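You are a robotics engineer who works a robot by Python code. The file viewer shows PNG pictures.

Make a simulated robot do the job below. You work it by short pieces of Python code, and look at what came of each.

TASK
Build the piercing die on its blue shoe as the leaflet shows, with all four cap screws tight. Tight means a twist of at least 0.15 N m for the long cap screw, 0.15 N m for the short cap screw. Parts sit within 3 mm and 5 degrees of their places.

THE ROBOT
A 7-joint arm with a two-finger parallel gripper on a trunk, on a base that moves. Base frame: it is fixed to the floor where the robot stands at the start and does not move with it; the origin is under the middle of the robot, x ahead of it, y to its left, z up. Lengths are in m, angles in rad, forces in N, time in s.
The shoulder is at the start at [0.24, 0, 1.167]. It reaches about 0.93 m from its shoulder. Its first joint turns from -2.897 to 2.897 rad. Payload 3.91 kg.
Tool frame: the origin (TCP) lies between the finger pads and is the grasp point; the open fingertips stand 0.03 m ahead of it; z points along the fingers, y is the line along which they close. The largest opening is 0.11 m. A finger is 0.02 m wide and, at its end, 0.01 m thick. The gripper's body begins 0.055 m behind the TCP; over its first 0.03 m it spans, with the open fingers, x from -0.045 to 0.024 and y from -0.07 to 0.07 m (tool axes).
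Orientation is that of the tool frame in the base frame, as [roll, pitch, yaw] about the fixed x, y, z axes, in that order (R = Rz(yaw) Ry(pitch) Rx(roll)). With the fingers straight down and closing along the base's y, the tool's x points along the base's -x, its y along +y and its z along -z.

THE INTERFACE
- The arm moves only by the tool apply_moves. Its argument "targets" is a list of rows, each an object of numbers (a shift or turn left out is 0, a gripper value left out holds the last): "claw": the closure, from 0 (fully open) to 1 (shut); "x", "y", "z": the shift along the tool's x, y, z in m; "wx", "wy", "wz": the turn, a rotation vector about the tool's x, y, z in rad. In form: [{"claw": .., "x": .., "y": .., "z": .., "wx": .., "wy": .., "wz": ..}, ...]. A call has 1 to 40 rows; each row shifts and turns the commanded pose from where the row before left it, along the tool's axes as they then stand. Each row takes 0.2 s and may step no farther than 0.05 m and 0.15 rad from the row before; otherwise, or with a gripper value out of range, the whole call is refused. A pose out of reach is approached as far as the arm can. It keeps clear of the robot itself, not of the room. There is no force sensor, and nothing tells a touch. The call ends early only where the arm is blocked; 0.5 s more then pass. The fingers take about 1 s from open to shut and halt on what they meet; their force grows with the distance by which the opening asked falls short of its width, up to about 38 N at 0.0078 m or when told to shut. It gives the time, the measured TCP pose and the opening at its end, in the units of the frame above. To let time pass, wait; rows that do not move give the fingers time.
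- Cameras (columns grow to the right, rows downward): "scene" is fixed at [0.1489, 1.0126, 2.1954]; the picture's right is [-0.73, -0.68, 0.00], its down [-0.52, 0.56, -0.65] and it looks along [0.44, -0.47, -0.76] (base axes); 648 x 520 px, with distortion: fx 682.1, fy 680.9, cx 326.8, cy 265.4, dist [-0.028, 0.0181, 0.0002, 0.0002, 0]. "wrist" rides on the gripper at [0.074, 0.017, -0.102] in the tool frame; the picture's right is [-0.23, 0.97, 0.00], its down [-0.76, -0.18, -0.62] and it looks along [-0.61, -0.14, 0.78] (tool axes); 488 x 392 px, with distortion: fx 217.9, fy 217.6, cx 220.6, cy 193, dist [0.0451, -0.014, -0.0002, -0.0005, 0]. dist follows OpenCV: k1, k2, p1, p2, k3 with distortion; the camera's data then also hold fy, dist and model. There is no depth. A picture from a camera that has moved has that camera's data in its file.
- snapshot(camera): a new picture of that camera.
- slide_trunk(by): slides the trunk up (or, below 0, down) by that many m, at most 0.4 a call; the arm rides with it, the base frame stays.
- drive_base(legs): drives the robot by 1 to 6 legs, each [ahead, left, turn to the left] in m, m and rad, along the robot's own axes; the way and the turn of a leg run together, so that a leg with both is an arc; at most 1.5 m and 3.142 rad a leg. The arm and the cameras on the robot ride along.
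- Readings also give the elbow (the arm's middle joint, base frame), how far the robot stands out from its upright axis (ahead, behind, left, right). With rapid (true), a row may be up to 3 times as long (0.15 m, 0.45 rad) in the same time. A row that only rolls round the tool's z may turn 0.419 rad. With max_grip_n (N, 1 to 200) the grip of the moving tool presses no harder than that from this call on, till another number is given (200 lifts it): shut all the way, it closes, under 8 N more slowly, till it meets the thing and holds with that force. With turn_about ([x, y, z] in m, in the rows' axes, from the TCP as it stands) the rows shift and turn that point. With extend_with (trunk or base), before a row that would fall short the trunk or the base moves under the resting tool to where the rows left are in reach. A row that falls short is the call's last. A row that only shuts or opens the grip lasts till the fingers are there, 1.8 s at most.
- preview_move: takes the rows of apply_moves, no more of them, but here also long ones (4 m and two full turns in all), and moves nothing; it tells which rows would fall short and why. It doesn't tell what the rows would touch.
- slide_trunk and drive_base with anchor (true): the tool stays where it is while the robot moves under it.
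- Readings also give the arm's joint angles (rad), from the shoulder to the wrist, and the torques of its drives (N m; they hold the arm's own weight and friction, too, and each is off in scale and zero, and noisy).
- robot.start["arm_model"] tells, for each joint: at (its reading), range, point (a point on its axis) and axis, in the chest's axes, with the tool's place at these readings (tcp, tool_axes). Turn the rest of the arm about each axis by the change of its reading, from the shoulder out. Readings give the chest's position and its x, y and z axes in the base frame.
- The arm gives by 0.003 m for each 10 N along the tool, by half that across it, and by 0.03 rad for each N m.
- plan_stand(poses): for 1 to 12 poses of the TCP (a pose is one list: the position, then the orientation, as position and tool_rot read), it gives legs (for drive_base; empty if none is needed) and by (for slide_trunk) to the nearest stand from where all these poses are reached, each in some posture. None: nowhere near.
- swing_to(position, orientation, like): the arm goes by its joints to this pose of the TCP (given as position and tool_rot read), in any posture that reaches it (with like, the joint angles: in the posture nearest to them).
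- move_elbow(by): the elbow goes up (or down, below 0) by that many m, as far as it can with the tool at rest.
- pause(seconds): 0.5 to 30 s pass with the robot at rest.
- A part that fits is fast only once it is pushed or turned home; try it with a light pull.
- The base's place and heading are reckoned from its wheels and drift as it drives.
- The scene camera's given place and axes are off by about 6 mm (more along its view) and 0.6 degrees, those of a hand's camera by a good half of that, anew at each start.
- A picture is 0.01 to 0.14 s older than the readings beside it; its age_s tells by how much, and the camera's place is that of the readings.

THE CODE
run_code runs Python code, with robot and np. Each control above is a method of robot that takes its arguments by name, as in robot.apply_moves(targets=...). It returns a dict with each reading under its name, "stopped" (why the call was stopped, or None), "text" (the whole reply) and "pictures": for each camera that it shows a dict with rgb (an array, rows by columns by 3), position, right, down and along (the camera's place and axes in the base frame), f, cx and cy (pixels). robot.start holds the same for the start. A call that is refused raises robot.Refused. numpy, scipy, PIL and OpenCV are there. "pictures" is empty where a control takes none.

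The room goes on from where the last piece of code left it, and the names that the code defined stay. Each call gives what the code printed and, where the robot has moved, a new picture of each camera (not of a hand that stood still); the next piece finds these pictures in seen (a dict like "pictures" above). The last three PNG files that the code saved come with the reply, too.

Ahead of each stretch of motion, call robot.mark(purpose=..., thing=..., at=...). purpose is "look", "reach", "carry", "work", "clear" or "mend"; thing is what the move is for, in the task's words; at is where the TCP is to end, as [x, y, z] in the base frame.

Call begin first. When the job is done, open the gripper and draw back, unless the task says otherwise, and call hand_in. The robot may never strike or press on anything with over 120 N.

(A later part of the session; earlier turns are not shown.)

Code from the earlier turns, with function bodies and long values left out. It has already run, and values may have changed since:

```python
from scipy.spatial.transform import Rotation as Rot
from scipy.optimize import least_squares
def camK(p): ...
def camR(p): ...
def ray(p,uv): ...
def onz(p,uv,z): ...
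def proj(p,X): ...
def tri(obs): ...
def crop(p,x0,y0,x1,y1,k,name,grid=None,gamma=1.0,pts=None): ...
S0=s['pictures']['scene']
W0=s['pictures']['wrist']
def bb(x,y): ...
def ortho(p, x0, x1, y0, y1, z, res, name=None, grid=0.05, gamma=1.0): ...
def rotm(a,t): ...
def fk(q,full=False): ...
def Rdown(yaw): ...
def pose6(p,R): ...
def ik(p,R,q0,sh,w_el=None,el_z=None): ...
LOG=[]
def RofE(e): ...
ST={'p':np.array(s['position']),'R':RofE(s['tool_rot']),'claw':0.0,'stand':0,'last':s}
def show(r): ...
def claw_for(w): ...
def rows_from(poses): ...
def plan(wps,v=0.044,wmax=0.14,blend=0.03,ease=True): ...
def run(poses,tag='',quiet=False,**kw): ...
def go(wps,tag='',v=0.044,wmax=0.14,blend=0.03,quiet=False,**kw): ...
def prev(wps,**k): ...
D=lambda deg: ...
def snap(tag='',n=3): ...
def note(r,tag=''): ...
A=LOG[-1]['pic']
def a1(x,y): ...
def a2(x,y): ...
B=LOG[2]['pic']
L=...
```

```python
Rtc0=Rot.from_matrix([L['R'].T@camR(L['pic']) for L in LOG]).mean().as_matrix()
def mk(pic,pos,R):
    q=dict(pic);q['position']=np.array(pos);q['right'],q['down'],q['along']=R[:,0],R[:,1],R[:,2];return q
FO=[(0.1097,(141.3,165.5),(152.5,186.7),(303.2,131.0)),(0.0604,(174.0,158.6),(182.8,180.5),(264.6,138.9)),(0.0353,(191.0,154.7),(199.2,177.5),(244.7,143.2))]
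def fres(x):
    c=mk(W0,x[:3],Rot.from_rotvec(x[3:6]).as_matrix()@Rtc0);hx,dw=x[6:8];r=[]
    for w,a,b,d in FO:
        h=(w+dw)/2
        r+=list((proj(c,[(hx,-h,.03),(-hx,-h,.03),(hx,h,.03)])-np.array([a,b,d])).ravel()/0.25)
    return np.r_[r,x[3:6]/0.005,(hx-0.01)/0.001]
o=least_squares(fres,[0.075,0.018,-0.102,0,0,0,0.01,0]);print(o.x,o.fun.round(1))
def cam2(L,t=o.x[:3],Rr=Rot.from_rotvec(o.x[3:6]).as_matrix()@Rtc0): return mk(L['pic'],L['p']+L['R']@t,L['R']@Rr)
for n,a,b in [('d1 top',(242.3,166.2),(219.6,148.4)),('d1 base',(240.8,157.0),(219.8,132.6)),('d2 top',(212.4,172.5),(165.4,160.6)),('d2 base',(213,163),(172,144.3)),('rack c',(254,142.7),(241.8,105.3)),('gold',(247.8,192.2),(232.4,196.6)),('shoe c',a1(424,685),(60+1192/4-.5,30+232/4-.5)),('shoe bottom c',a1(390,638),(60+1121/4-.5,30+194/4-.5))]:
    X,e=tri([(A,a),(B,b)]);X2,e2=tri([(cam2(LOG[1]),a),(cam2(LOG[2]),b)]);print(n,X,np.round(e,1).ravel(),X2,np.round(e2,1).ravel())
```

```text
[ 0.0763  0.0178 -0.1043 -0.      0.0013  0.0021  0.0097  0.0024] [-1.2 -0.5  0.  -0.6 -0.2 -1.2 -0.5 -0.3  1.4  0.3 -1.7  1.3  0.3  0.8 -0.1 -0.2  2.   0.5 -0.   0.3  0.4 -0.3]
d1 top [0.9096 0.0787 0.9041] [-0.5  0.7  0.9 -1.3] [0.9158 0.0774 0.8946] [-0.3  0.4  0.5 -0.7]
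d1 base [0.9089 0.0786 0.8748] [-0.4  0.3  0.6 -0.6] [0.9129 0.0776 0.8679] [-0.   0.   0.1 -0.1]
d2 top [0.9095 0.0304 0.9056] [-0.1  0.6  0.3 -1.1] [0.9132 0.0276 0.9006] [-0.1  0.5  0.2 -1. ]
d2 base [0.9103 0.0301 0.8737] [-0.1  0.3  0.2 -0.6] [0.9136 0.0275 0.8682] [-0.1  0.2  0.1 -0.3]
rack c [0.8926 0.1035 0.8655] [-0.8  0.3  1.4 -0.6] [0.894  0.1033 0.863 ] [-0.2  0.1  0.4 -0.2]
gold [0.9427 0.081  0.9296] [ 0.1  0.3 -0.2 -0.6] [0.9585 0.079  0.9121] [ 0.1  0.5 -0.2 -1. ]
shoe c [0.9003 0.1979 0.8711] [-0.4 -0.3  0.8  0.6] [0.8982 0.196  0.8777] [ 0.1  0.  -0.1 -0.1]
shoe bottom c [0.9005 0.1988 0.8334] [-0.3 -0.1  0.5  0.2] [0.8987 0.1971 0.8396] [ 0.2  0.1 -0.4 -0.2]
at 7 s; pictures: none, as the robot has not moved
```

```python
def pj(pic,pos,R,X):
    c=(np.atleast_2d(X)-pos)@R
    xn=c[:,0]/c[:,2];yn=c[:,1]/c[:,2];k1,k2,p1,p2,k3=pic['dist'];r2=xn*xn+yn*yn;f=1+k1*r2+k2*r2*r2
    return np.c_[pic['f']*(xn*f+2*p1*xn*yn+p2*(r2+2*xn*xn))+pic['cx'],pic['fy']*(yn*f+p1*(r2+2*yn*yn)+2*p2*xn*yn)+pic['cy']]
rv=lambda v:Rot.from_rotvec(v).as_matrix()
OBS=[] # (view,name,uv,sigma)
PLANE={}
def add(view,d,sig=0.4):
    for n,uv in d.items():
        OBS[:]=[o_ for o_ in OBS if not(o_[0]==view and o_[1]==n)];OBS.append((view,n,np.array(uv,float),sig))
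add('S',{'d1t':bb(891,541),'d1b':bb(890,580),'d2t':bb(953,490),'d2b':bb(953,528),'rc1':bb(886,624),'rc2':bb(1186,381),'rc3':bb(688,494),'pR':bb(793,801),'dR':bb(724,831),'sR':bb(760,857),'dL':bb(547,980),'sL':bb(583,1009),'pL':bb(508,1043),'c1':bb(928,821),'c2':bb(764,702),'gold':bb(820,483),'bS':bb(695,883),'bK':bb(649,921),'bG':bb(611,954),'earR':(352.9,283.8)},0.5)
add(1,{'d1t':(242.3,166.2),'d1b':(240.8,157.0),'d2t':(212.4,172.5),'d2b':(213,163),'rc1':(254,142.7),'rc2':a2(166,738),'rc3':(264.6,204.5),'pR':a1(571,466),'dR':a1(714,475),'sR':a1(731,378),'dL':a1(1251,345),'c1':a1(433,273),'c2':a1(424,685),'c2b':a1(390,638),'gold':(247.8,192.2),'bS':a1(866,391),'bK':a1(1009,355),'bG':a1(1128,326),'earR':a1(357,492)},0.35)
add(2,{'d1t':(219.6,148.4),'d1b':(219.8,132.6),'d2t':(165.4,160.6),'d2b':(172,144.3),'rc1':(241.8,105.3),'gold':(232.4,196.6),'c2':(357.5,87.5),'c2b':(339.8,78),'rc2':(8.5,162.5),'earR':(335,4.5)},0.35)
OBS[:]=[o_ for o_ in OBS if o_[1]!='earR']
for n in ['pR','dR','sR','dL','sL','pL','c1','c2','bS','bK','bG']: PLANE[n]='shoe'
for n in ['d1b','d2b','rc1','rc2','rc3']: PLANE[n]='rack'
PLANE['d1t']=PLANE['d2t']='dtop';PLANE['c2b']='table'
SAMEXY=[('d1t','d1b',0.0005),('d2t','d2b',0.0005),('c2','c2b',0.0002)]
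CAL=dict(t=o.x[:3].copy(),R=rv(o.x[3:6])@Rtc0,S=S0,pts={},stand={})
def ba(sp=0.0005,sr=0.0015,verbose=True):
    views=sorted({o_[0] for o_ in OBS if o_[0]!='S'});names=sorted({o_[1] for o_ in OBS});planes=sorted({PLANE.get(n,n) for n in names})
    stands=sorted({LOG[v]['stand'] for v in views}-{1})
    P0={}
    for n in names:
        if n in CAL['pts']: P0[n]=CAL['pts'][n]
        else:
            ob=[(S0 if o_[0]=='S' else cam2(LOG[o_[0]]),o_[2]) for o_ in OBS if o_[1]==n]
            P0[n]=onz(ob[-1][0],ob[-1][1],0.87)
    iv={v:14+6*i for i,v in enumerate(views)};k=14+6*len(views);ist={v:k+3*i for i,v in enumerate(stands)};k+=3*len(stands)
    ip={n:k+2*i for i,n in enumerate(names)};k+=2*len(names);iz={n:k+i for i,n in enumerate(planes)};k+=len(planes)
    x0=np.zeros(k);x0[:3]=CAL['t'];x0[6]=0.0097;x0[7]=0.0024
    for n in names: x0[ip[n]:ip[n]+2]=P0[n][:2];x0[iz[PLANE.get(n,n)]]=P0[n][2]
    pt=lambda x,n:np.array([x[ip[n]],x[ip[n]+1],x[iz[PLANE.get(n,n)]]])
    byv={v:[o_ for o_ in OBS if o_[0]==v] for v in views+['S']}
    def camv(x,v):
        if v=='S': return S0,S0['position']+x[8:11],rv(x[11:14])@camR(S0)
        L=LOG[v];p=L['p']+x[iv[v]:iv[v]+3];R=rv(x[iv[v]+3:iv[v]+6])@L['R']
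        if L['stand']!=1:
            a=x[ist[L['stand']]:ist[L['stand']]+3];Z=rv([0,0,a[2]]);c=np.array([0.83,0.33,0]);p=c+Z@(p-c)+[a[0],a[1],0];R=Z@R
        return L['pic'],p+R@x[:3],R@rv(x[3:6])@Rtc0
    def f(x):
        r=[]
        for v,ob in byv.items():
            pic,pos,R=camv(x,v);r.append(((pj(pic,pos,R,np.array([pt(x,o_[1]) for o_ in ob]))-np.array([o_[2] for o_ in ob]))/np.array([o_[3] for o_ in ob])[:,None]).ravel())
        r.append(fres(x[:8])*0.5);r+=[x[8:11]/0.008,x[11:14]/0.01]
        for v in views: r+=[x[iv[v]:iv[v]+3]/sp,x[iv[v]+3:iv[v]+6]/sr]
        for v in stands: r.append(x[ist[v]:ist[v]+3]/0.01)
        for a,b,sg in SAMEXY: r.append((pt(x,a)-pt(x,b))[:2]/sg)
        r.append((x[k-len(planes):]-0.87)/0.3)
        return np.concatenate(r)
    sol=least_squares(f,x0,loss='soft_l1',f_scale=2.0,x_scale=0.001);x=sol.x
    cov=np.linalg.inv(sol.jac.T@sol.jac);sd=np.sqrt(np.diag(cov))
    CAL['t']=x[:3].copy();CAL['R']=rv(x[3:6])@Rtc0;CAL['S']=mk(*camv(x,'S'));CAL['pts']={n:pt(x,n) for n in names};CAL['z']={n:x[iz[n]] for n in planes}
    CAL['cam']={v:mk(*camv(x,v)) for v in views};CAL['stand']={v:x[ist[v]:ist[v]+3] for v in stands}
    if verbose:
        print('cost',sol.cost,'n',len(sol.fun),'t',x[:3],'+-',sd[:3],'rot',x[3:6],'+-',sd[3:6],'fing',x[6:8],'scene',x[8:14])
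        for v in views: print(' view',v,LOG[v]['tag'],(x[iv[v]:iv[v]+6]*1e3).round(1))
        for n in names: print(' ',n,pt(x,n),'+-',(np.r_[sd[ip[n]:ip[n]+2],sd[iz[PLANE.get(n,n)]]]*1e3).round(1))
        for o_ in OBS:
            e=pj(*camv(x,o_[0]),pt(x,o_[1]))[0]-o_[2]
            if np.linalg.norm(e)>2.5*o_[3]: print('  res',o_[0],o_[1],e.round(2))
ba()
```

```text
cost 11.260592488731536 n 143 t [ 0.0771  0.0185 -0.1035] +- [0.0008 0.0006 0.0011] rot [ 0.004  -0.0056  0.0046] +- [0.0032 0.0041 0.0032] fing [0.0097 0.0024] scene [-0.0019  0.0006  0.0017 -0.0086  0.0003  0.0098]
 view 1 A [ 0.1  0.1 -0.   0.1 -0.2 -0.1]
 view 2 B [-0.1 -0.1  0.  -0.2  0.  -0.1]
  bG [0.8405 0.3574 0.8826] +- [1.4 1.5 1.7]
  bK [0.8407 0.3315 0.8826] +- [1.3 1.4 1.7]
  bS [0.841  0.2995 0.8826] +- [1.3 1.2 1.7]
  c1 [0.7872 0.1915 0.8826] +- [1.  0.8 1.7]
  c2 [0.897  0.1931 0.8826] +- [1.1 0.8 1.7]
  c2b [0.897  0.1932 0.8482] +- [1.1 0.9 2. ]
  d1b [0.9132 0.0771 0.8692] +- [1.2 0.6 1.9]
  d1t [0.9134 0.0773 0.9008] +- [1.2 0.6 1.9]
  d2b [0.914  0.027  0.8692] +- [1.2 0.7 1.9]
  d2t [0.9141 0.027  0.9008] +- [1.2 0.7 1.9]
  dL [0.8523 0.3887 0.8826] +- [1.5 1.7 1.7]
  dR [0.8535 0.2663 0.8826] +- [1.2 1.1 1.7]
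  gold [0.964  0.0779 0.9071] +- [2.2 0.7 2.8]
  pL [0.8395 0.4265 0.8826] +- [2.1 2.  1.7]
  pR [0.8418 0.2292 0.8826] +- [1.2 0.9 1.7]
  rc1 [0.8927 0.1025 0.8692] +- [1.1 0.6 1.9]
  rc2 [ 0.8952 -0.1481  0.8692] +- [1.3 1.7 1.9]
  rc3 [1.0339 0.1047 0.8692] +- [1.9 1.1 1.9]
  sL [0.828  0.3888 0.8826] +- [2.  1.9 1.7]
  sR [0.8295 0.2658 0.8826] +- [1.2 1.1 1.7]
at 7 s; pictures: none, as the robot has not moved
```

```python
def cam(i=-1):
    L=LOG[i];return mk(L['pic'],L['p']+L['R']@CAL['t'],L['R']@CAL['R'])
def tcam(i=-1): return mk(LOG[i]['pic'],CAL['t'],CAL['R'])
r=go([((0.9133,0.0768,0.945),D(180),claw_for(0.026)),((0.9133,0.0768,0.917),D(180),claw_for(0.026))],'d1 pre',v=0.025)
c=cam()
crop(c,150,105,290,235,10,'a.png',5,gamma=0.7,pts=proj(c,[CAL['pts'][n] for n in ('d1t','d1b','d2t','d2b','rc1','gold')]))
```

```text
t 7.9 pos [0.9143 0.0771 0.9162] err(mm) [ 1.   0.3 -0.8] rot err(mrad) [-4.6  4.  -3.6] w 0.0264 stop None
   q [-0.848, 1.515, 1.655, 1.995, -1.487, -1.515, -1.154] elbow [0.7374, 0.3918, 1.1441] tq [-0.56, 10.11, -5.84, 0.38, 0.03, -0.14, 0.21] chest [0.3735, 0.1484, 1.1662] view 3
at 8 s; pictures: scene, wrist, a.png
```

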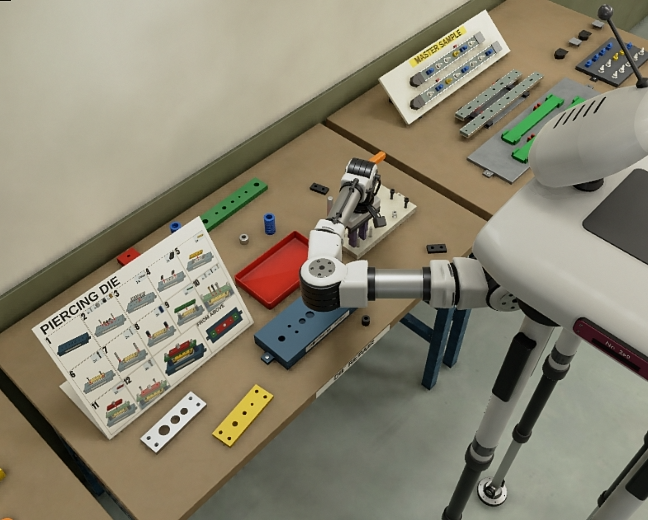

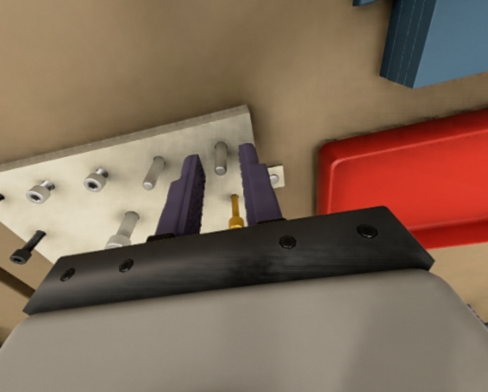

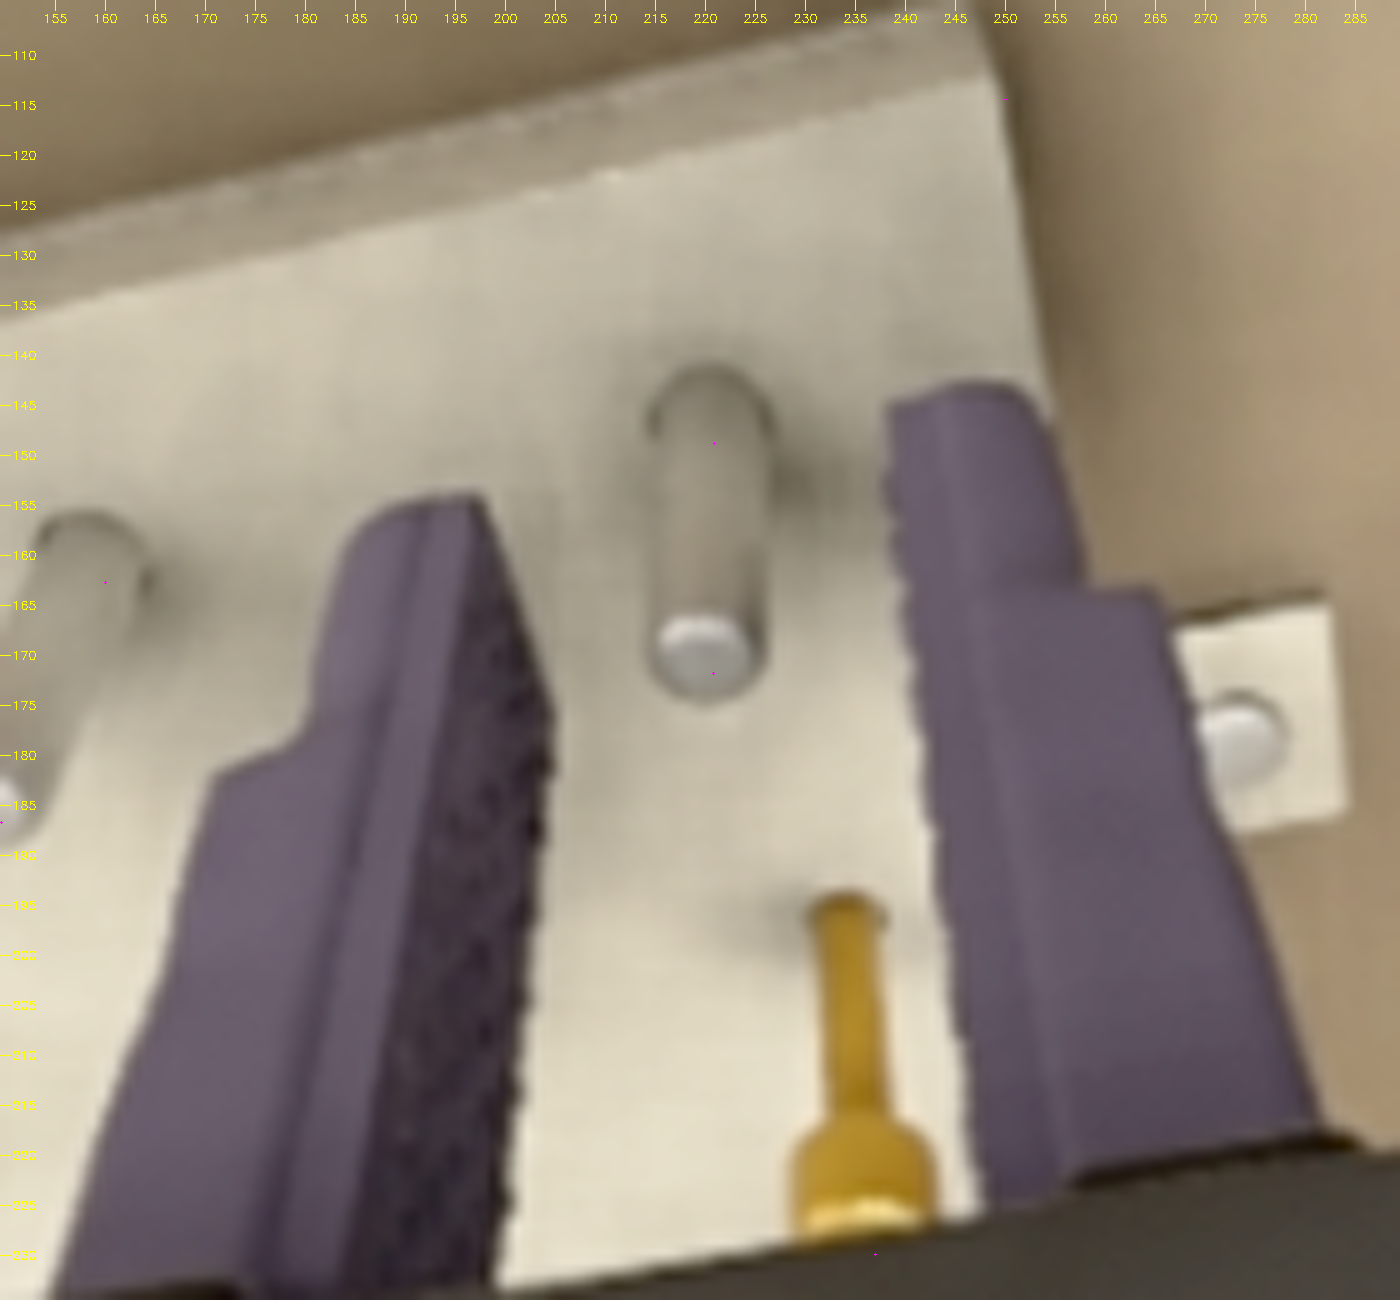

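```python
add(3,{'d1t':(220.0,170.3),'d1b':(220.6,146.7),'d2b':(158.8,160.8),'rc1':(249.3,112)},0.35)
ba(verbose=False);print(CAL['t'],CAL['z'],CAL['pts']['d1t'],CAL['pts']['dR'])
def grip(c,tag='',n=1,**kw):
    return run([(ST['p'],ST['R'],c)]+[(ST['p'],ST['R'],None)]*(n-1),tag,**kw)
r=grip(1.0,'d1 grip')
robot.mark(purpose='carry',thing='dowel pin',at=[0.853,0.266,0.92])
r=go([((0.9133,0.0768,0.975),None,None),((0.865,0.24,0.985),None,None)],'d1 mid',v=0.035)
crop(LOG[-2]['pic'],170,105,270,215,10,'a.png',5,gamma=0.7)
crop(LOG[-1]['pic'],100,30,420,240,5,'b.png',10,gamma=0.8)
```

```text
[ 0.0766  0.0186 -0.1038] {'dtop': np.float64(0.9016111728940002), 'gold': np.float64(0.9073917488477512), 'rack': np.float64(0.8695581107983257), 'shoe': np.float64(0.8828886235677526), 'table': np.float64(0.8483969528137371)} [0.9122 0.0773 0.9016] [0.8526 0.2659 0.8829]
t 8.6 pos [0.9143 0.0771 0.9163] err(mm) [ 1.   0.3 -0.7] rot err(mrad) [-4.6  4.  -3.6] w 0.0068 stop None
   q [-0.848, 1.515, 1.655, 1.995, -1.487, -1.515, -1.154] elbow [0.7374, 0.3918, 1.1441] tq [-0.37, 9.41, -5.58, 0.04, 0.09, -0.16, 0.19] chest [0.3735, 0.1484, 1.1663] view 4
t 10.7 pos [0.8652 0.2394 0.9842] err(mm) [ 0.2 -0.6 -0.8] rot err(mrad) [-3.6  2.  -5.6] w 0.0067 stop None
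   q [-1.312, 1.571, 1.517, 2.154, -1.604, -1.614, -0.843] elbow [0.601, 0.4835, 1.1693] tq [0.34, 9.15, -5.33, -1.01, -0.02, -0.23, 0.2] chest [0.373, 0.1489, 1.1698] view 5
at 11 s; pictures: scene, wrist, a.png, b.png
```

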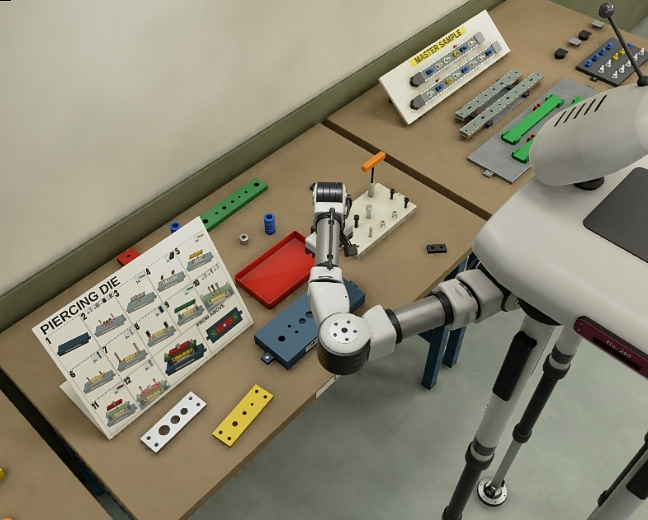

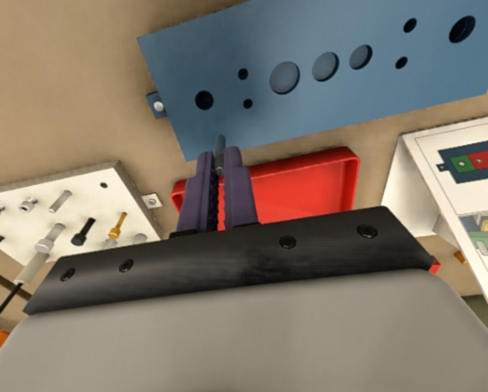

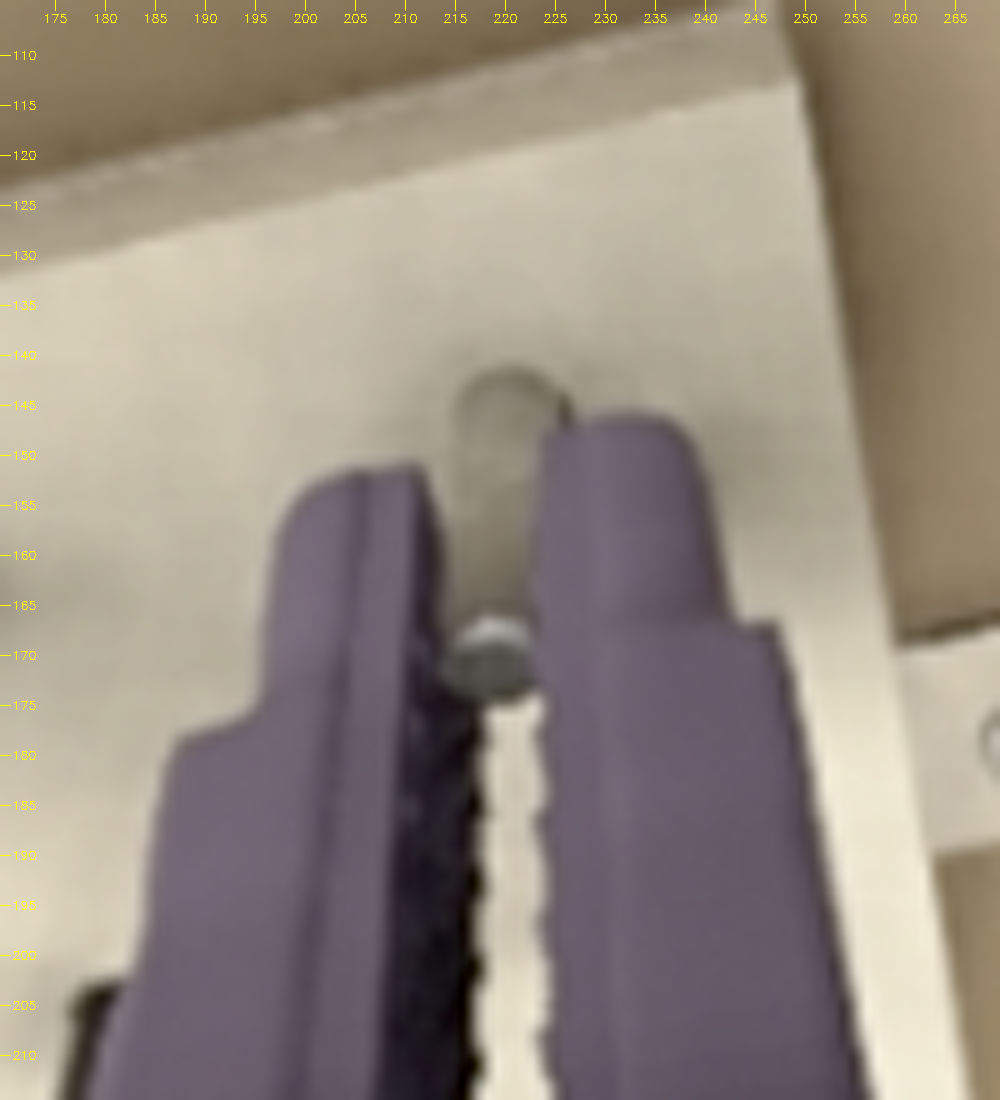

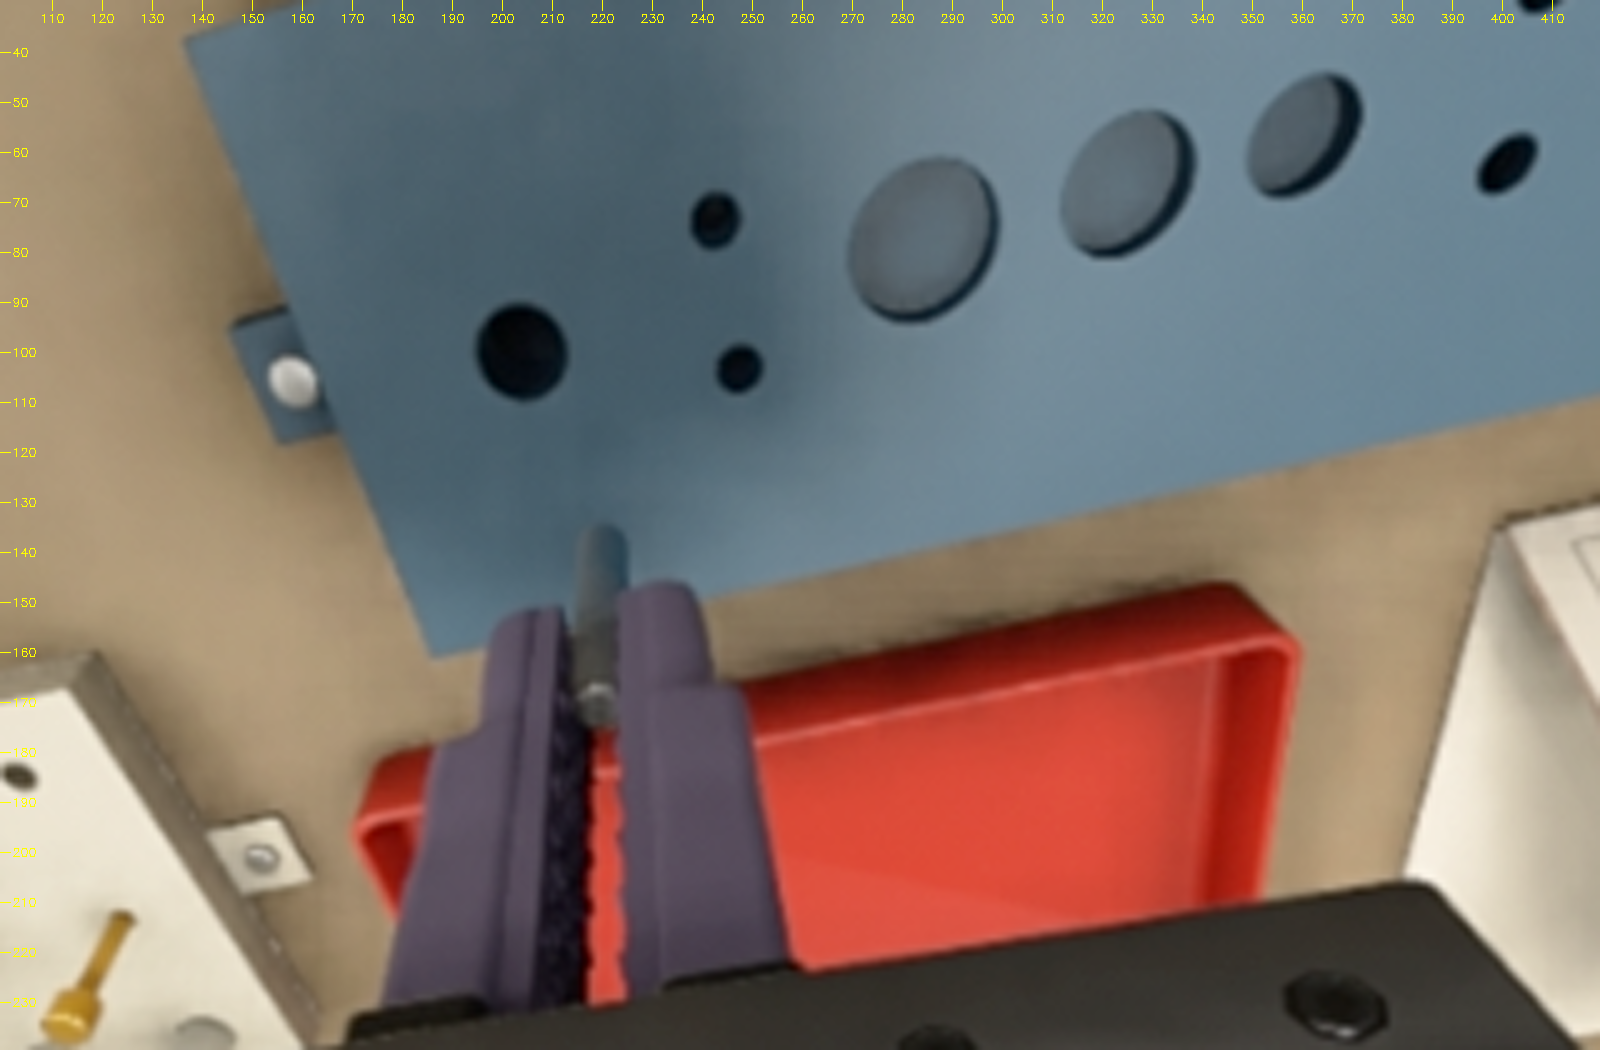

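```python
from scipy.ndimage import map_coordinates
def cpj(c,X): return pj(c,np.array(c['position']),camR(c),np.array(X,float))
def edges(img,uv,nrm,search=2.5,pol=0,chan=None,minstr=4):
    ts=np.arange(-search-1,search+1.001,0.125)
    P=uv[:,None,:]+nrm[:,None,:]*ts[None,:,None]
    im=img.astype(float)
    prof=np.stack([map_coordinates(im[:,:,k],[P[...,1],P[...,0]],order=3,mode='nearest') for k in range(3)],-1)
    g=(prof[:,8:]-prof[:,:-8]);tt=ts[4:-4]
    if chan is not None: G=g@np.array(chan,float)*(pol if pol else 1); G=G if pol else np.abs(G)
    elif pol: G=g.mean(-1)*pol
    else: G=np.linalg.norm(g,axis=-1)/np.sqrt(3)
    G2=G.copy();G2[:,np.abs(tt)>search]=-1e9
    k=G2.argmax(1);i=np.arange(len(uv));st=G[i,k]
    a,b,c_=G[i,k-1],G[i,k],G[i,k+1];den=a-2*b+c_
    off=tt[k]+np.where(den<-1e-9,0.5*(a-c_)/np.where(den<-1e-9,den,-1),0).clip(-1,1)*0.125
    ok=(st>minstr)&(np.abs(tt[k])<search-0.1)&(uv[:,0]>2)&(uv[:,1]>2)&(uv[:,0]<img.shape[1]-3)&(uv[:,1]<img.shape[0]-3)
    return uv+nrm*off[:,None],st,ok
def circ(cx,cy,z,r,a0=0,a1_=360,n=48):
    t=np.radians(np.linspace(a0,a1_,n,endpoint=(a1_-a0)<360))
    return np.c_[cx+r*np.cos(t),cy+r*np.sin(t),np.full(n,z)],np.c_[-np.sin(t),np.cos(t),np.zeros(n)]
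def seg(a,b,n=20):
    a=np.array(a,float);b=np.array(b,float);t=np.linspace(0,1,n)[:,None];d=(b-a)/np.linalg.norm(b-a)
    return a+t*(b-a),np.tile(d,(n,1))
def cat(*cs): return np.vstack([c[0] for c in cs]),np.vstack([c[1] for c in cs])
def normals(c,X,Tn):
    uv=cpj(c,X);d=cpj(c,X+Tn*1e-4)-uv;d/=np.linalg.norm(d,axis=1,keepdims=True)
    return uv,np.c_[-d[:,1],d[:,0]]
def efit(c,model,x0,searches=(3,2,1.5),pol=0,chan=None,mask=None,prior=None,minstr=4,fs=0.25):
    """pol=+1: brighter outside of a ccw circle seen from above"""
    x=np.array(x0,float)
    for sr in searches:
        uv,nr=normals(c,*model(x));E,st,ok=edges(c['rgb'],uv,nr,sr,pol,chan,minstr)
        if mask is not None: ok&=mask(uv)
        def f(y):
            r=((cpj(c,model(y)[0])-E)*nr).sum(1)[ok]
            return r if prior is None else np.r_[r,prior(y)]
        so=least_squares(f,x,loss='cauchy',f_scale=fs,x_scale=1e-3);x=so.x
    res=so.fun[:ok.sum()];inl=np.abs(res)<0.5
    return x,dict(E=E[ok],uv=cpj(c,model(x)[0]),rms=float(np.sqrt(np.mean(res[inl]**2))) if inl.any() else 9,n=int(inl.sum()),N=len(ok),J=so.jac,inl=inl,nr=nr[ok],ok=ok)
def hole(c,X,r,pol=0,a0=0,a1_=360,fixr=False,searches=(3,2,1.5),**k):
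    z=X[2];m=lambda y:circ(y[0],y[1],z,y[2],a0,a1_)
    x,inf=efit(c,m,[X[0],X[1],r],searches,pol,prior=(lambda y:[(y[2]-r)*2e4]) if fixr else None,**k)
    return np.array([x[0],x[1],z]),x[2],inf
SR={'pR':.0075,'pL':.0075,'dR':.0043,'dL':.0043,'sR':.0043,'sL':.0043,'bS':.0123,'bK':.0103,'bG':.0085}
def shoe_obs(i,names,cm=None,draw=True):
    c=cm or cam(i);pts=[];out={}
    for n in names:
        X,rr,inf=hole(c,CAL['pts'][n],SR[n],pol=1,searches=(4,2,1.5));out[n]=cpj(c,X)[0];pts.append(inf['E'])
        print(i,n,X,'d=%.2f'%(rr*2e3),'rms %.2f'%inf['rms'],inf['n'])
    return out,np.vstack(pts)
o5,e5=shoe_obs(5,SR.keys());o1,e1=shoe_obs(1,['pR','dR','sR','bS','bK','bG','dL'])
crop(LOG[5]['pic'],180,0,488,130,5,'a.png',10,pts=e5)
crop(LOG[5]['pic'],380,110,488,300,8,'b.png',10)
```

```text
5 pR [0.8414 0.229  0.8829] d=16.36 rms 0.07 48
5 pL [0.8397 0.4264 0.8829] d=16.22 rms 0.08 48
5 dR [0.8532 0.2664 0.8829] d=8.32 rms 0.06 48
5 dL [0.8521 0.3893 0.8829] d=8.25 rms 0.10 48
5 sR [0.829  0.2662 0.8829] d=8.36 rms 0.07 48
5 sL [0.8279 0.3891 0.8829] d=8.28 rms 0.10 48
5 bS [0.8406 0.2993 0.8829] d=24.84 rms 0.13 48
5 bK [0.8404 0.3316 0.8829] d=20.73 rms 0.10 48
5 bG [0.8402 0.3578 0.8829] d=16.57 rms 0.10 48
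1 pR [0.8412 0.2288 0.8829] d=15.72 rms 0.10 48
1 dR [0.8529 0.266  0.8829] d=7.77 rms 0.11 48
1 sR [0.8287 0.2657 0.8829] d=7.70 rms 0.08 48
1 bS [0.8404 0.2986 0.8829] d=24.23 rms 0.09 48
1 bK [0.84   0.3308 0.8829] d=20.14 rms 0.09 48
1 bG [0.8398 0.3569 0.8829] d=16.05 rms 0.08 48
1 dL [0.8516 0.3884 0.8829] d=7.82 rms 0.07 48
at 11 s; pictures: a.png, b.png
```

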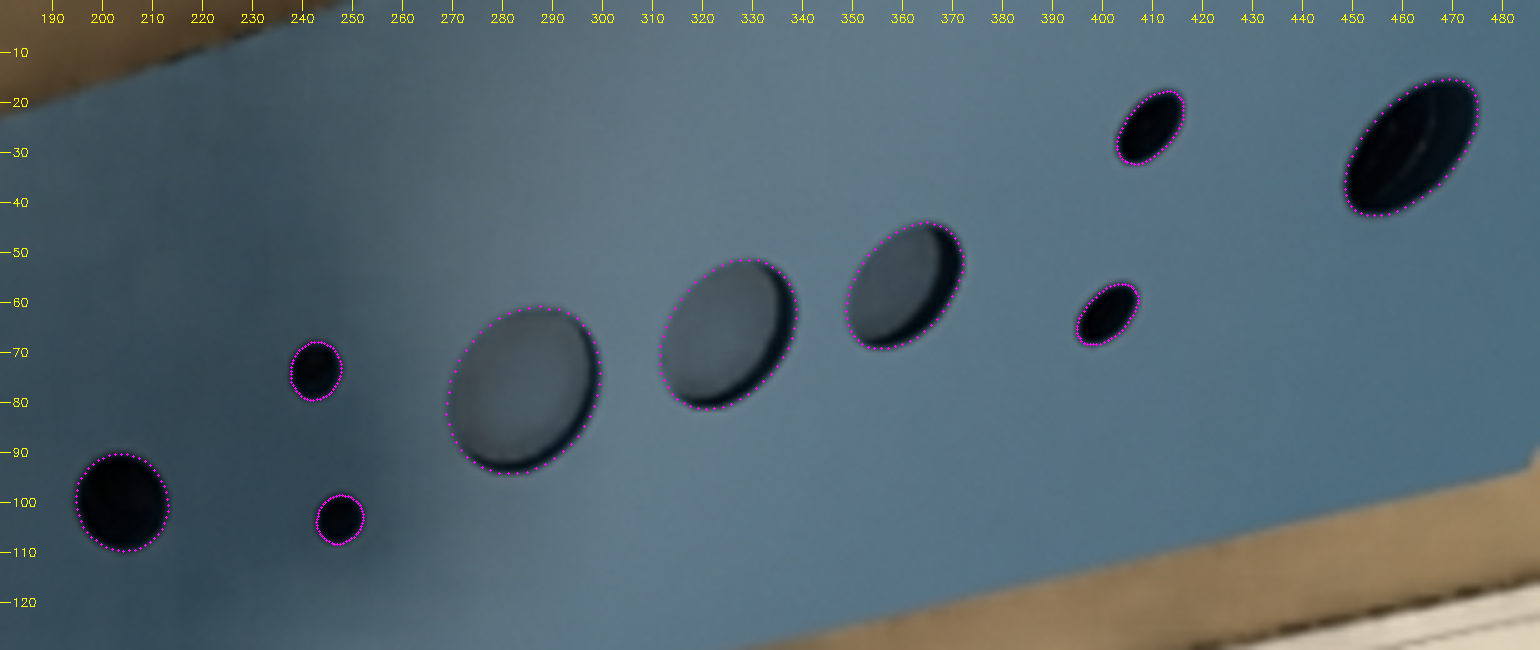

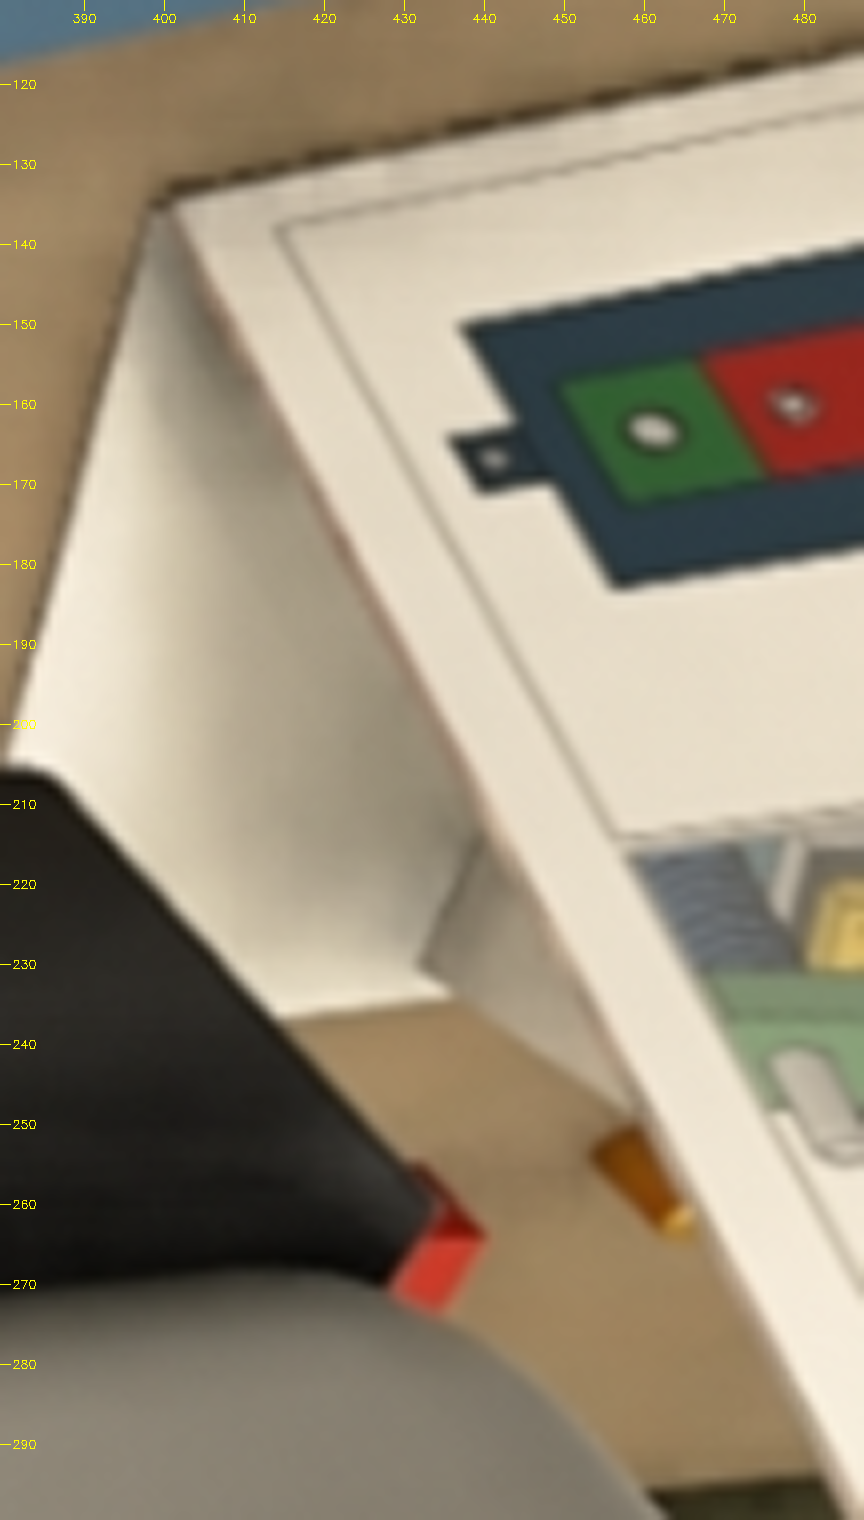

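```python
add(5,o5,0.12);add(1,o1,0.12)
add(5,{'d1b':(103.4,184.8),'rc1':(113.8,167.1),'c1':(136.3,37.7),'c2':(185.6,161.3)},0.4)
ba()
print('brass',onz(CAL['cam'][5],(456.5,252.5),0.849))
def totool(c,X): # point in world -> tool frame, through camera c
    return CAL['t']+((np.array(X)-c['position'])@camR(c))@CAL['R'].T
for n in ('d1t','d1b'): print(n,totool(CAL['cam'][3],CAL['pts'][n]))
crop(LOG[5]['pic'],195,120,245,185,18,'a.png',5,gamma=0.7)
```

```text
cost 19.214516465966284 n 189 t [ 0.0763  0.0184 -0.104 ] +- [0.0008 0.0004 0.0011] rot [0.0026 0.0002 0.0051] +- [0.0024 0.0033 0.0025] fing [0.0096 0.0024] scene [ 0.0008 -0.0021  0.0014 -0.0068  0.0009  0.0081]
 view 1 A [ 0.1  0.1  0.3  0.1 -0.4 -0.4]
 view 2 B [-0.6 -0.1 -0.1 -0.1  0.4 -0.2]
 view 3 d1 pre [ 0.6  0.3 -0.   0.1 -0.3 -0. ]
 view 5 d1 mid [-0.  -0.2 -0.2 -0.   0.3  0.3]
  bG [0.8398 0.3574 0.8837] +- [1.  0.8 1.3]
  bK [0.84   0.3312 0.8837] +- [0.9 0.7 1.3]
  bS [0.8403 0.299  0.8837] +- [0.9 0.6 1.3]
  c1 [0.7864 0.1919 0.8837] +- [0.8 0.5 1.3]
  c2 [0.8957 0.1927 0.8837] +- [0.9 0.5 1.3]
  c2b [0.8957 0.1928 0.8493] +- [0.9 0.5 1.6]
  d1b [0.9123 0.0773 0.8687] +- [0.9 0.4 1.4]
  d1t [0.9125 0.0773 0.901 ] +- [0.9 0.4 1.5]
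  d2b [0.913  0.027  0.8687] +- [0.9 0.6 1.4]
  d2t [0.913  0.0271 0.901 ] +- [0.9 0.6 1.5]
  dL [0.8517 0.3888 0.8837] +- [1.  0.9 1.3]
  dR [0.8527 0.2663 0.8837] +- [0.8 0.5 1.3]
  gold [0.9627 0.078  0.9073] +- [2.1 0.6 2.6]
  pL [0.8394 0.4259 0.8837] +- [1.1 1.1 1.3]
  pR [0.841  0.229  0.8837] +- [0.8 0.5 1.3]
  rc1 [0.8918 0.1027 0.8687] +- [0.8 0.4 1.4]
  rc2 [ 0.8941 -0.1481  0.8687] +- [1.1 1.2 1.4]
  rc3 [1.0326 0.1047 0.8687] +- [1.5 0.9 1.4]
  sL [0.8276 0.3886 0.8837] +- [1.  0.9 1.3]
  sR [0.8286 0.2661 0.8837] +- [0.8 0.5 1.3]
brass [1.1933 0.5721 0.849 ]
d1t [0.0023 0.     0.0152]
d1b [0.0024 0.0002 0.0475]
at 11 s; pictures: a.png
```

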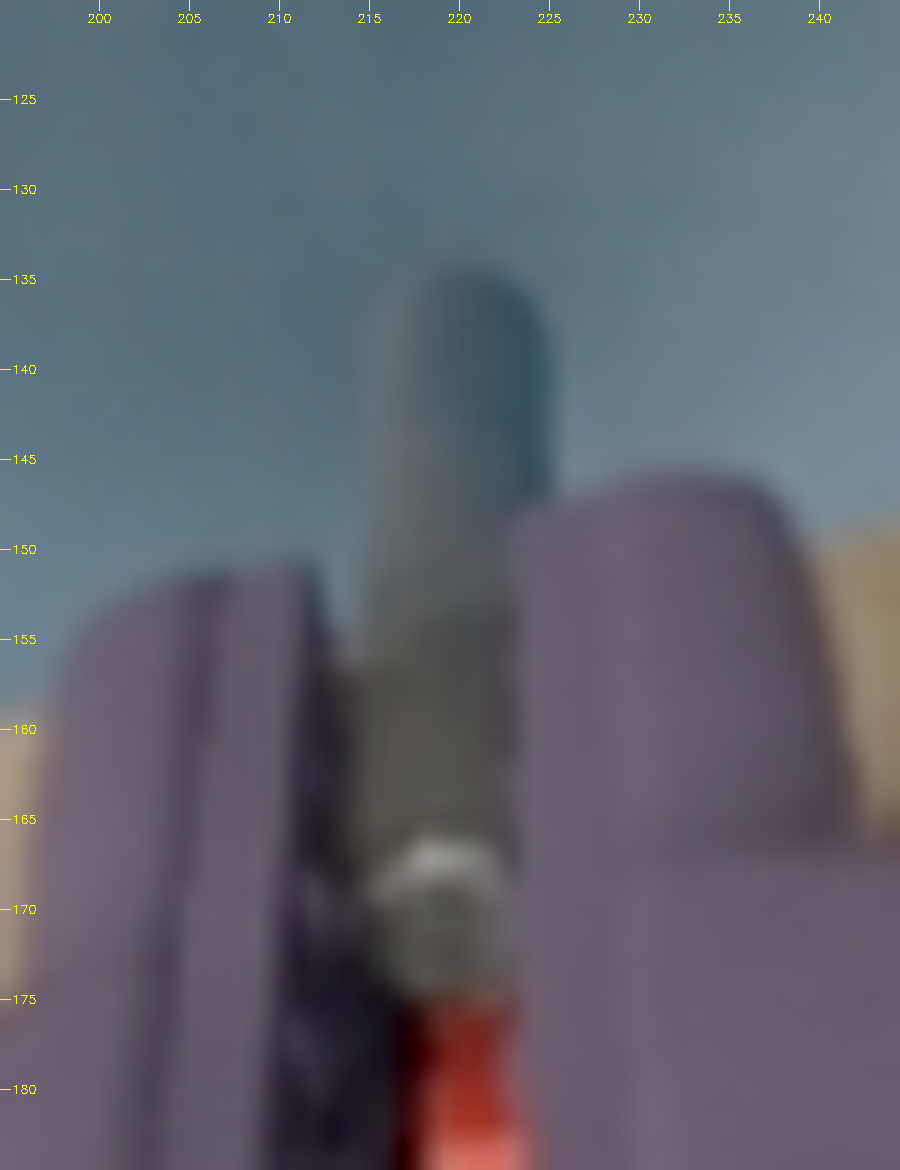

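```python
def cyl_sil(c,x,y,z0,z1,r,n=12):
    """silhouette lines of a cylinder along z (any frame), seen from c"""
    o=np.array(c['position']);d=np.array([o[0]-x,o[1]-y]);L=np.linalg.norm(d);a=np.arctan2(d[1],d[0]);b=np.arccos(min(r/L,1))
    return [seg((x+r*np.cos(a+sg*b),y+r*np.sin(a+sg*b),z0),(x+r*np.cos(a+sg*b),y+r*np.sin(a+sg*b),z1),n) for sg in (1,-1)],np.degrees(a),np.degrees(b)
def tipmodel(c,x,y,zt,r,ln=0.012,ch=0.001):
    ls,a,b=cyl_sil(c,x,y,zt-ln-ch,zt-ch-0.001,r)
    return cat(*ls,circ(x,y,zt-ch,r,a-60,a+60,14))
tc=tcam(5)
xx,inf=efit(tc,lambda y:tipmodel(tc,0.0024,y[0],y[1],y[2]),[0,0.060,0.004],minstr=1.5,searches=(2,1.5,1));print(xx,inf['rms'],inf['n'])
crop(tc,195,120,245,185,14,'a.png',5,gamma=0.7,pts=inf['E'])
def locate(i=-1,names=None,mask=None,searches=(4,2,1.2),verbose=True,extra=None,sr=0.003):
    """camera pose from shoe holes (radius free per hole)"""
    c0=cam(i);ob=[]
    for n in names:
        X,rr,inf=hole(c0,CAL['pts'][n],SR[n],pol=1,searches=searches,mask=mask)
        good=inf['n']>=30 and abs(rr-SR[n])<0.0008
        if good: ob.append((CAL['pts'][n],cpj(c0,X)[0],n))
        elif verbose: print('  skip',n,inf['n'],rr)
    if extra: ob+=extra
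    return pnp(i,ob,verbose,sr)
def pnp(i,ob,verbose=True,sr=0.003,sig=0.12):
    c0=cam(i);X=np.array([o_[0] for o_ in ob]);U=np.array([o_[1] for o_ in ob]);L=LOG[i]
    def cc(x):
        R=rv(x[3:])@L['R'];p=L['p']+x[:3];return p,R
    def f(x):
        p,R=cc(x);return np.r_[((pj(c0,p+R@CAL['t'],R@CAL['R'],X)-U)/sig).ravel(),x[:3]/0.003,x[3:]/sr]
    so=least_squares(f,np.zeros(6),loss='soft_l1',f_scale=2,x_scale=1e-3);p,R=cc(so.x)
    if verbose: print('  pnp',[o_[2] for o_ in ob],'d(mm,mrad)',(so.x*1e3).round(2),'rms px',np.sqrt(np.mean((so.fun[:-6]*sig)**2)).round(2))
    L['pe'],L['Re']=p,R
    return p,R,mk(L['pic'],p+R@CAL['t'],R@CAL['R'])
SR.update({'pR':.0082,'pL':.0082,'dR':.0042,'dL':.0042,'sR':.0042,'sL':.0042,'bS':.0124,'bK':.0104,'bG':.0083})
tip=np.array([0.0024,xx[0],xx[1]])
p,R,c=locate(5,list(SR))
ZS=CAL['z']['shoe']
tgt=CAL['pts']['dR']+[0,0,0.004]
pc=ST['p']+(tgt-(p+R@tip));print(pc)
```

```text
[0.0006 0.063  0.0034] 0.13406537771080437 36
  pnp ['pR', 'pL', 'dR', 'dL', 'sR', 'sL', 'bS', 'bK', 'bG'] d(mm,mrad) [-0.05 -0.24 -0.19  0.23 -0.01  0.48] rms px 0.02
[0.8551 0.2667 0.9517]
at 11 s; pictures: a.png
```

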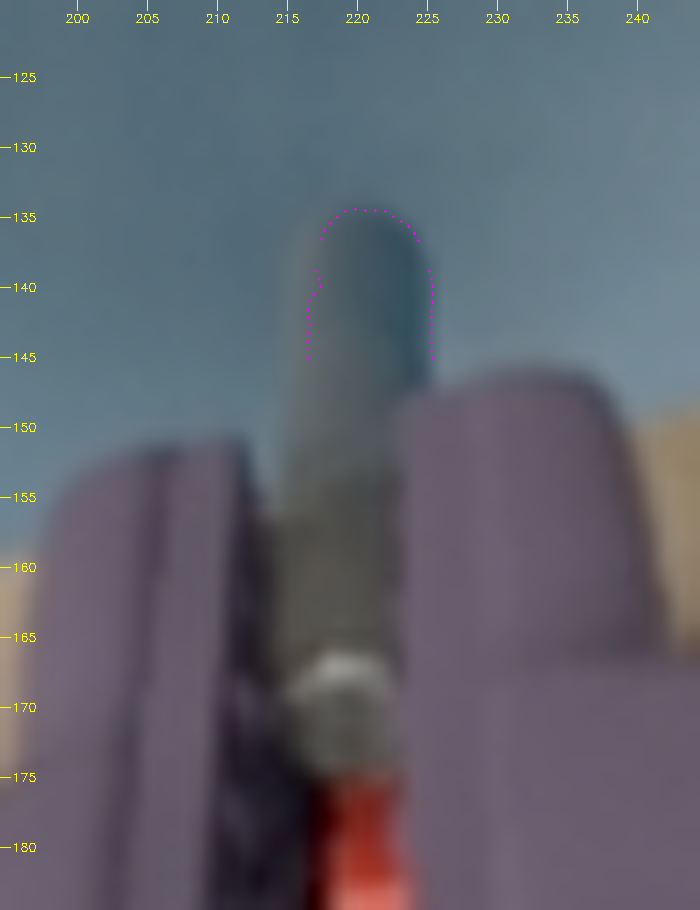

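```python
xx,inf=efit(tc,lambda y:tipmodel(tc,0.0024,y[0],y[1],0.004),[0,0.061],minstr=1.5,searches=(1.2,1,1));print(xx,inf['rms'],inf['n'])
tip=np.array([0.0024,xx[0],xx[1]])
pc=ST['p']+(tgt-(p+R@tip));print(pc)
r=go([(pc+[0,0,0.012],None,None),(pc,None,None)],'d1 hover',v=0.025)
p,R,c=locate(-1,['pR','sR','bS','bK','bG','dL','sL','pL'])
print('tip-hole',(p+R@tip-CAL['pts']['dR'])*1e3)
crop(c,180,90,270,190,12,'a.png',5,gamma=0.7,pts=np.vstack([cpj(c,circ(*CAL['pts']['dR'],0.0045)[0]),cpj(c,circ(*(p+R@tip),0.003,n=16)[0])]))
```

```text
[0.     0.0621] 0.14111563395498336 23
[0.8551 0.2673 0.9507]
t 11.6 pos [0.8545 0.2647 0.9499] err(mm) [-0.6 -2.6 -0.8] rot err(mrad) [-3.6  1.  -3.6] w 0.0067 stop None
   q [-1.389, 1.522, 1.588, 2.164, -1.524, -1.583, -0.777] elbow [0.572, 0.4923, 1.1519] tq [0.73, 8.98, -5.69, 0.4, -0.07, -0.21, 0.21] chest [0.3729, 0.1489, 1.1698] view 6
  pnp ['pR', 'sR', 'bS', 'bK', 'bG', 'dL', 'sL', 'pL'] d(mm,mrad) [ 0.76  1.22 -0.38  1.8   0.32 -0.08] rms px 0.07
tip-hole [ 0.0666 -0.4191  3.8007]
at 12 s; pictures: scene, wrist, a.png
```

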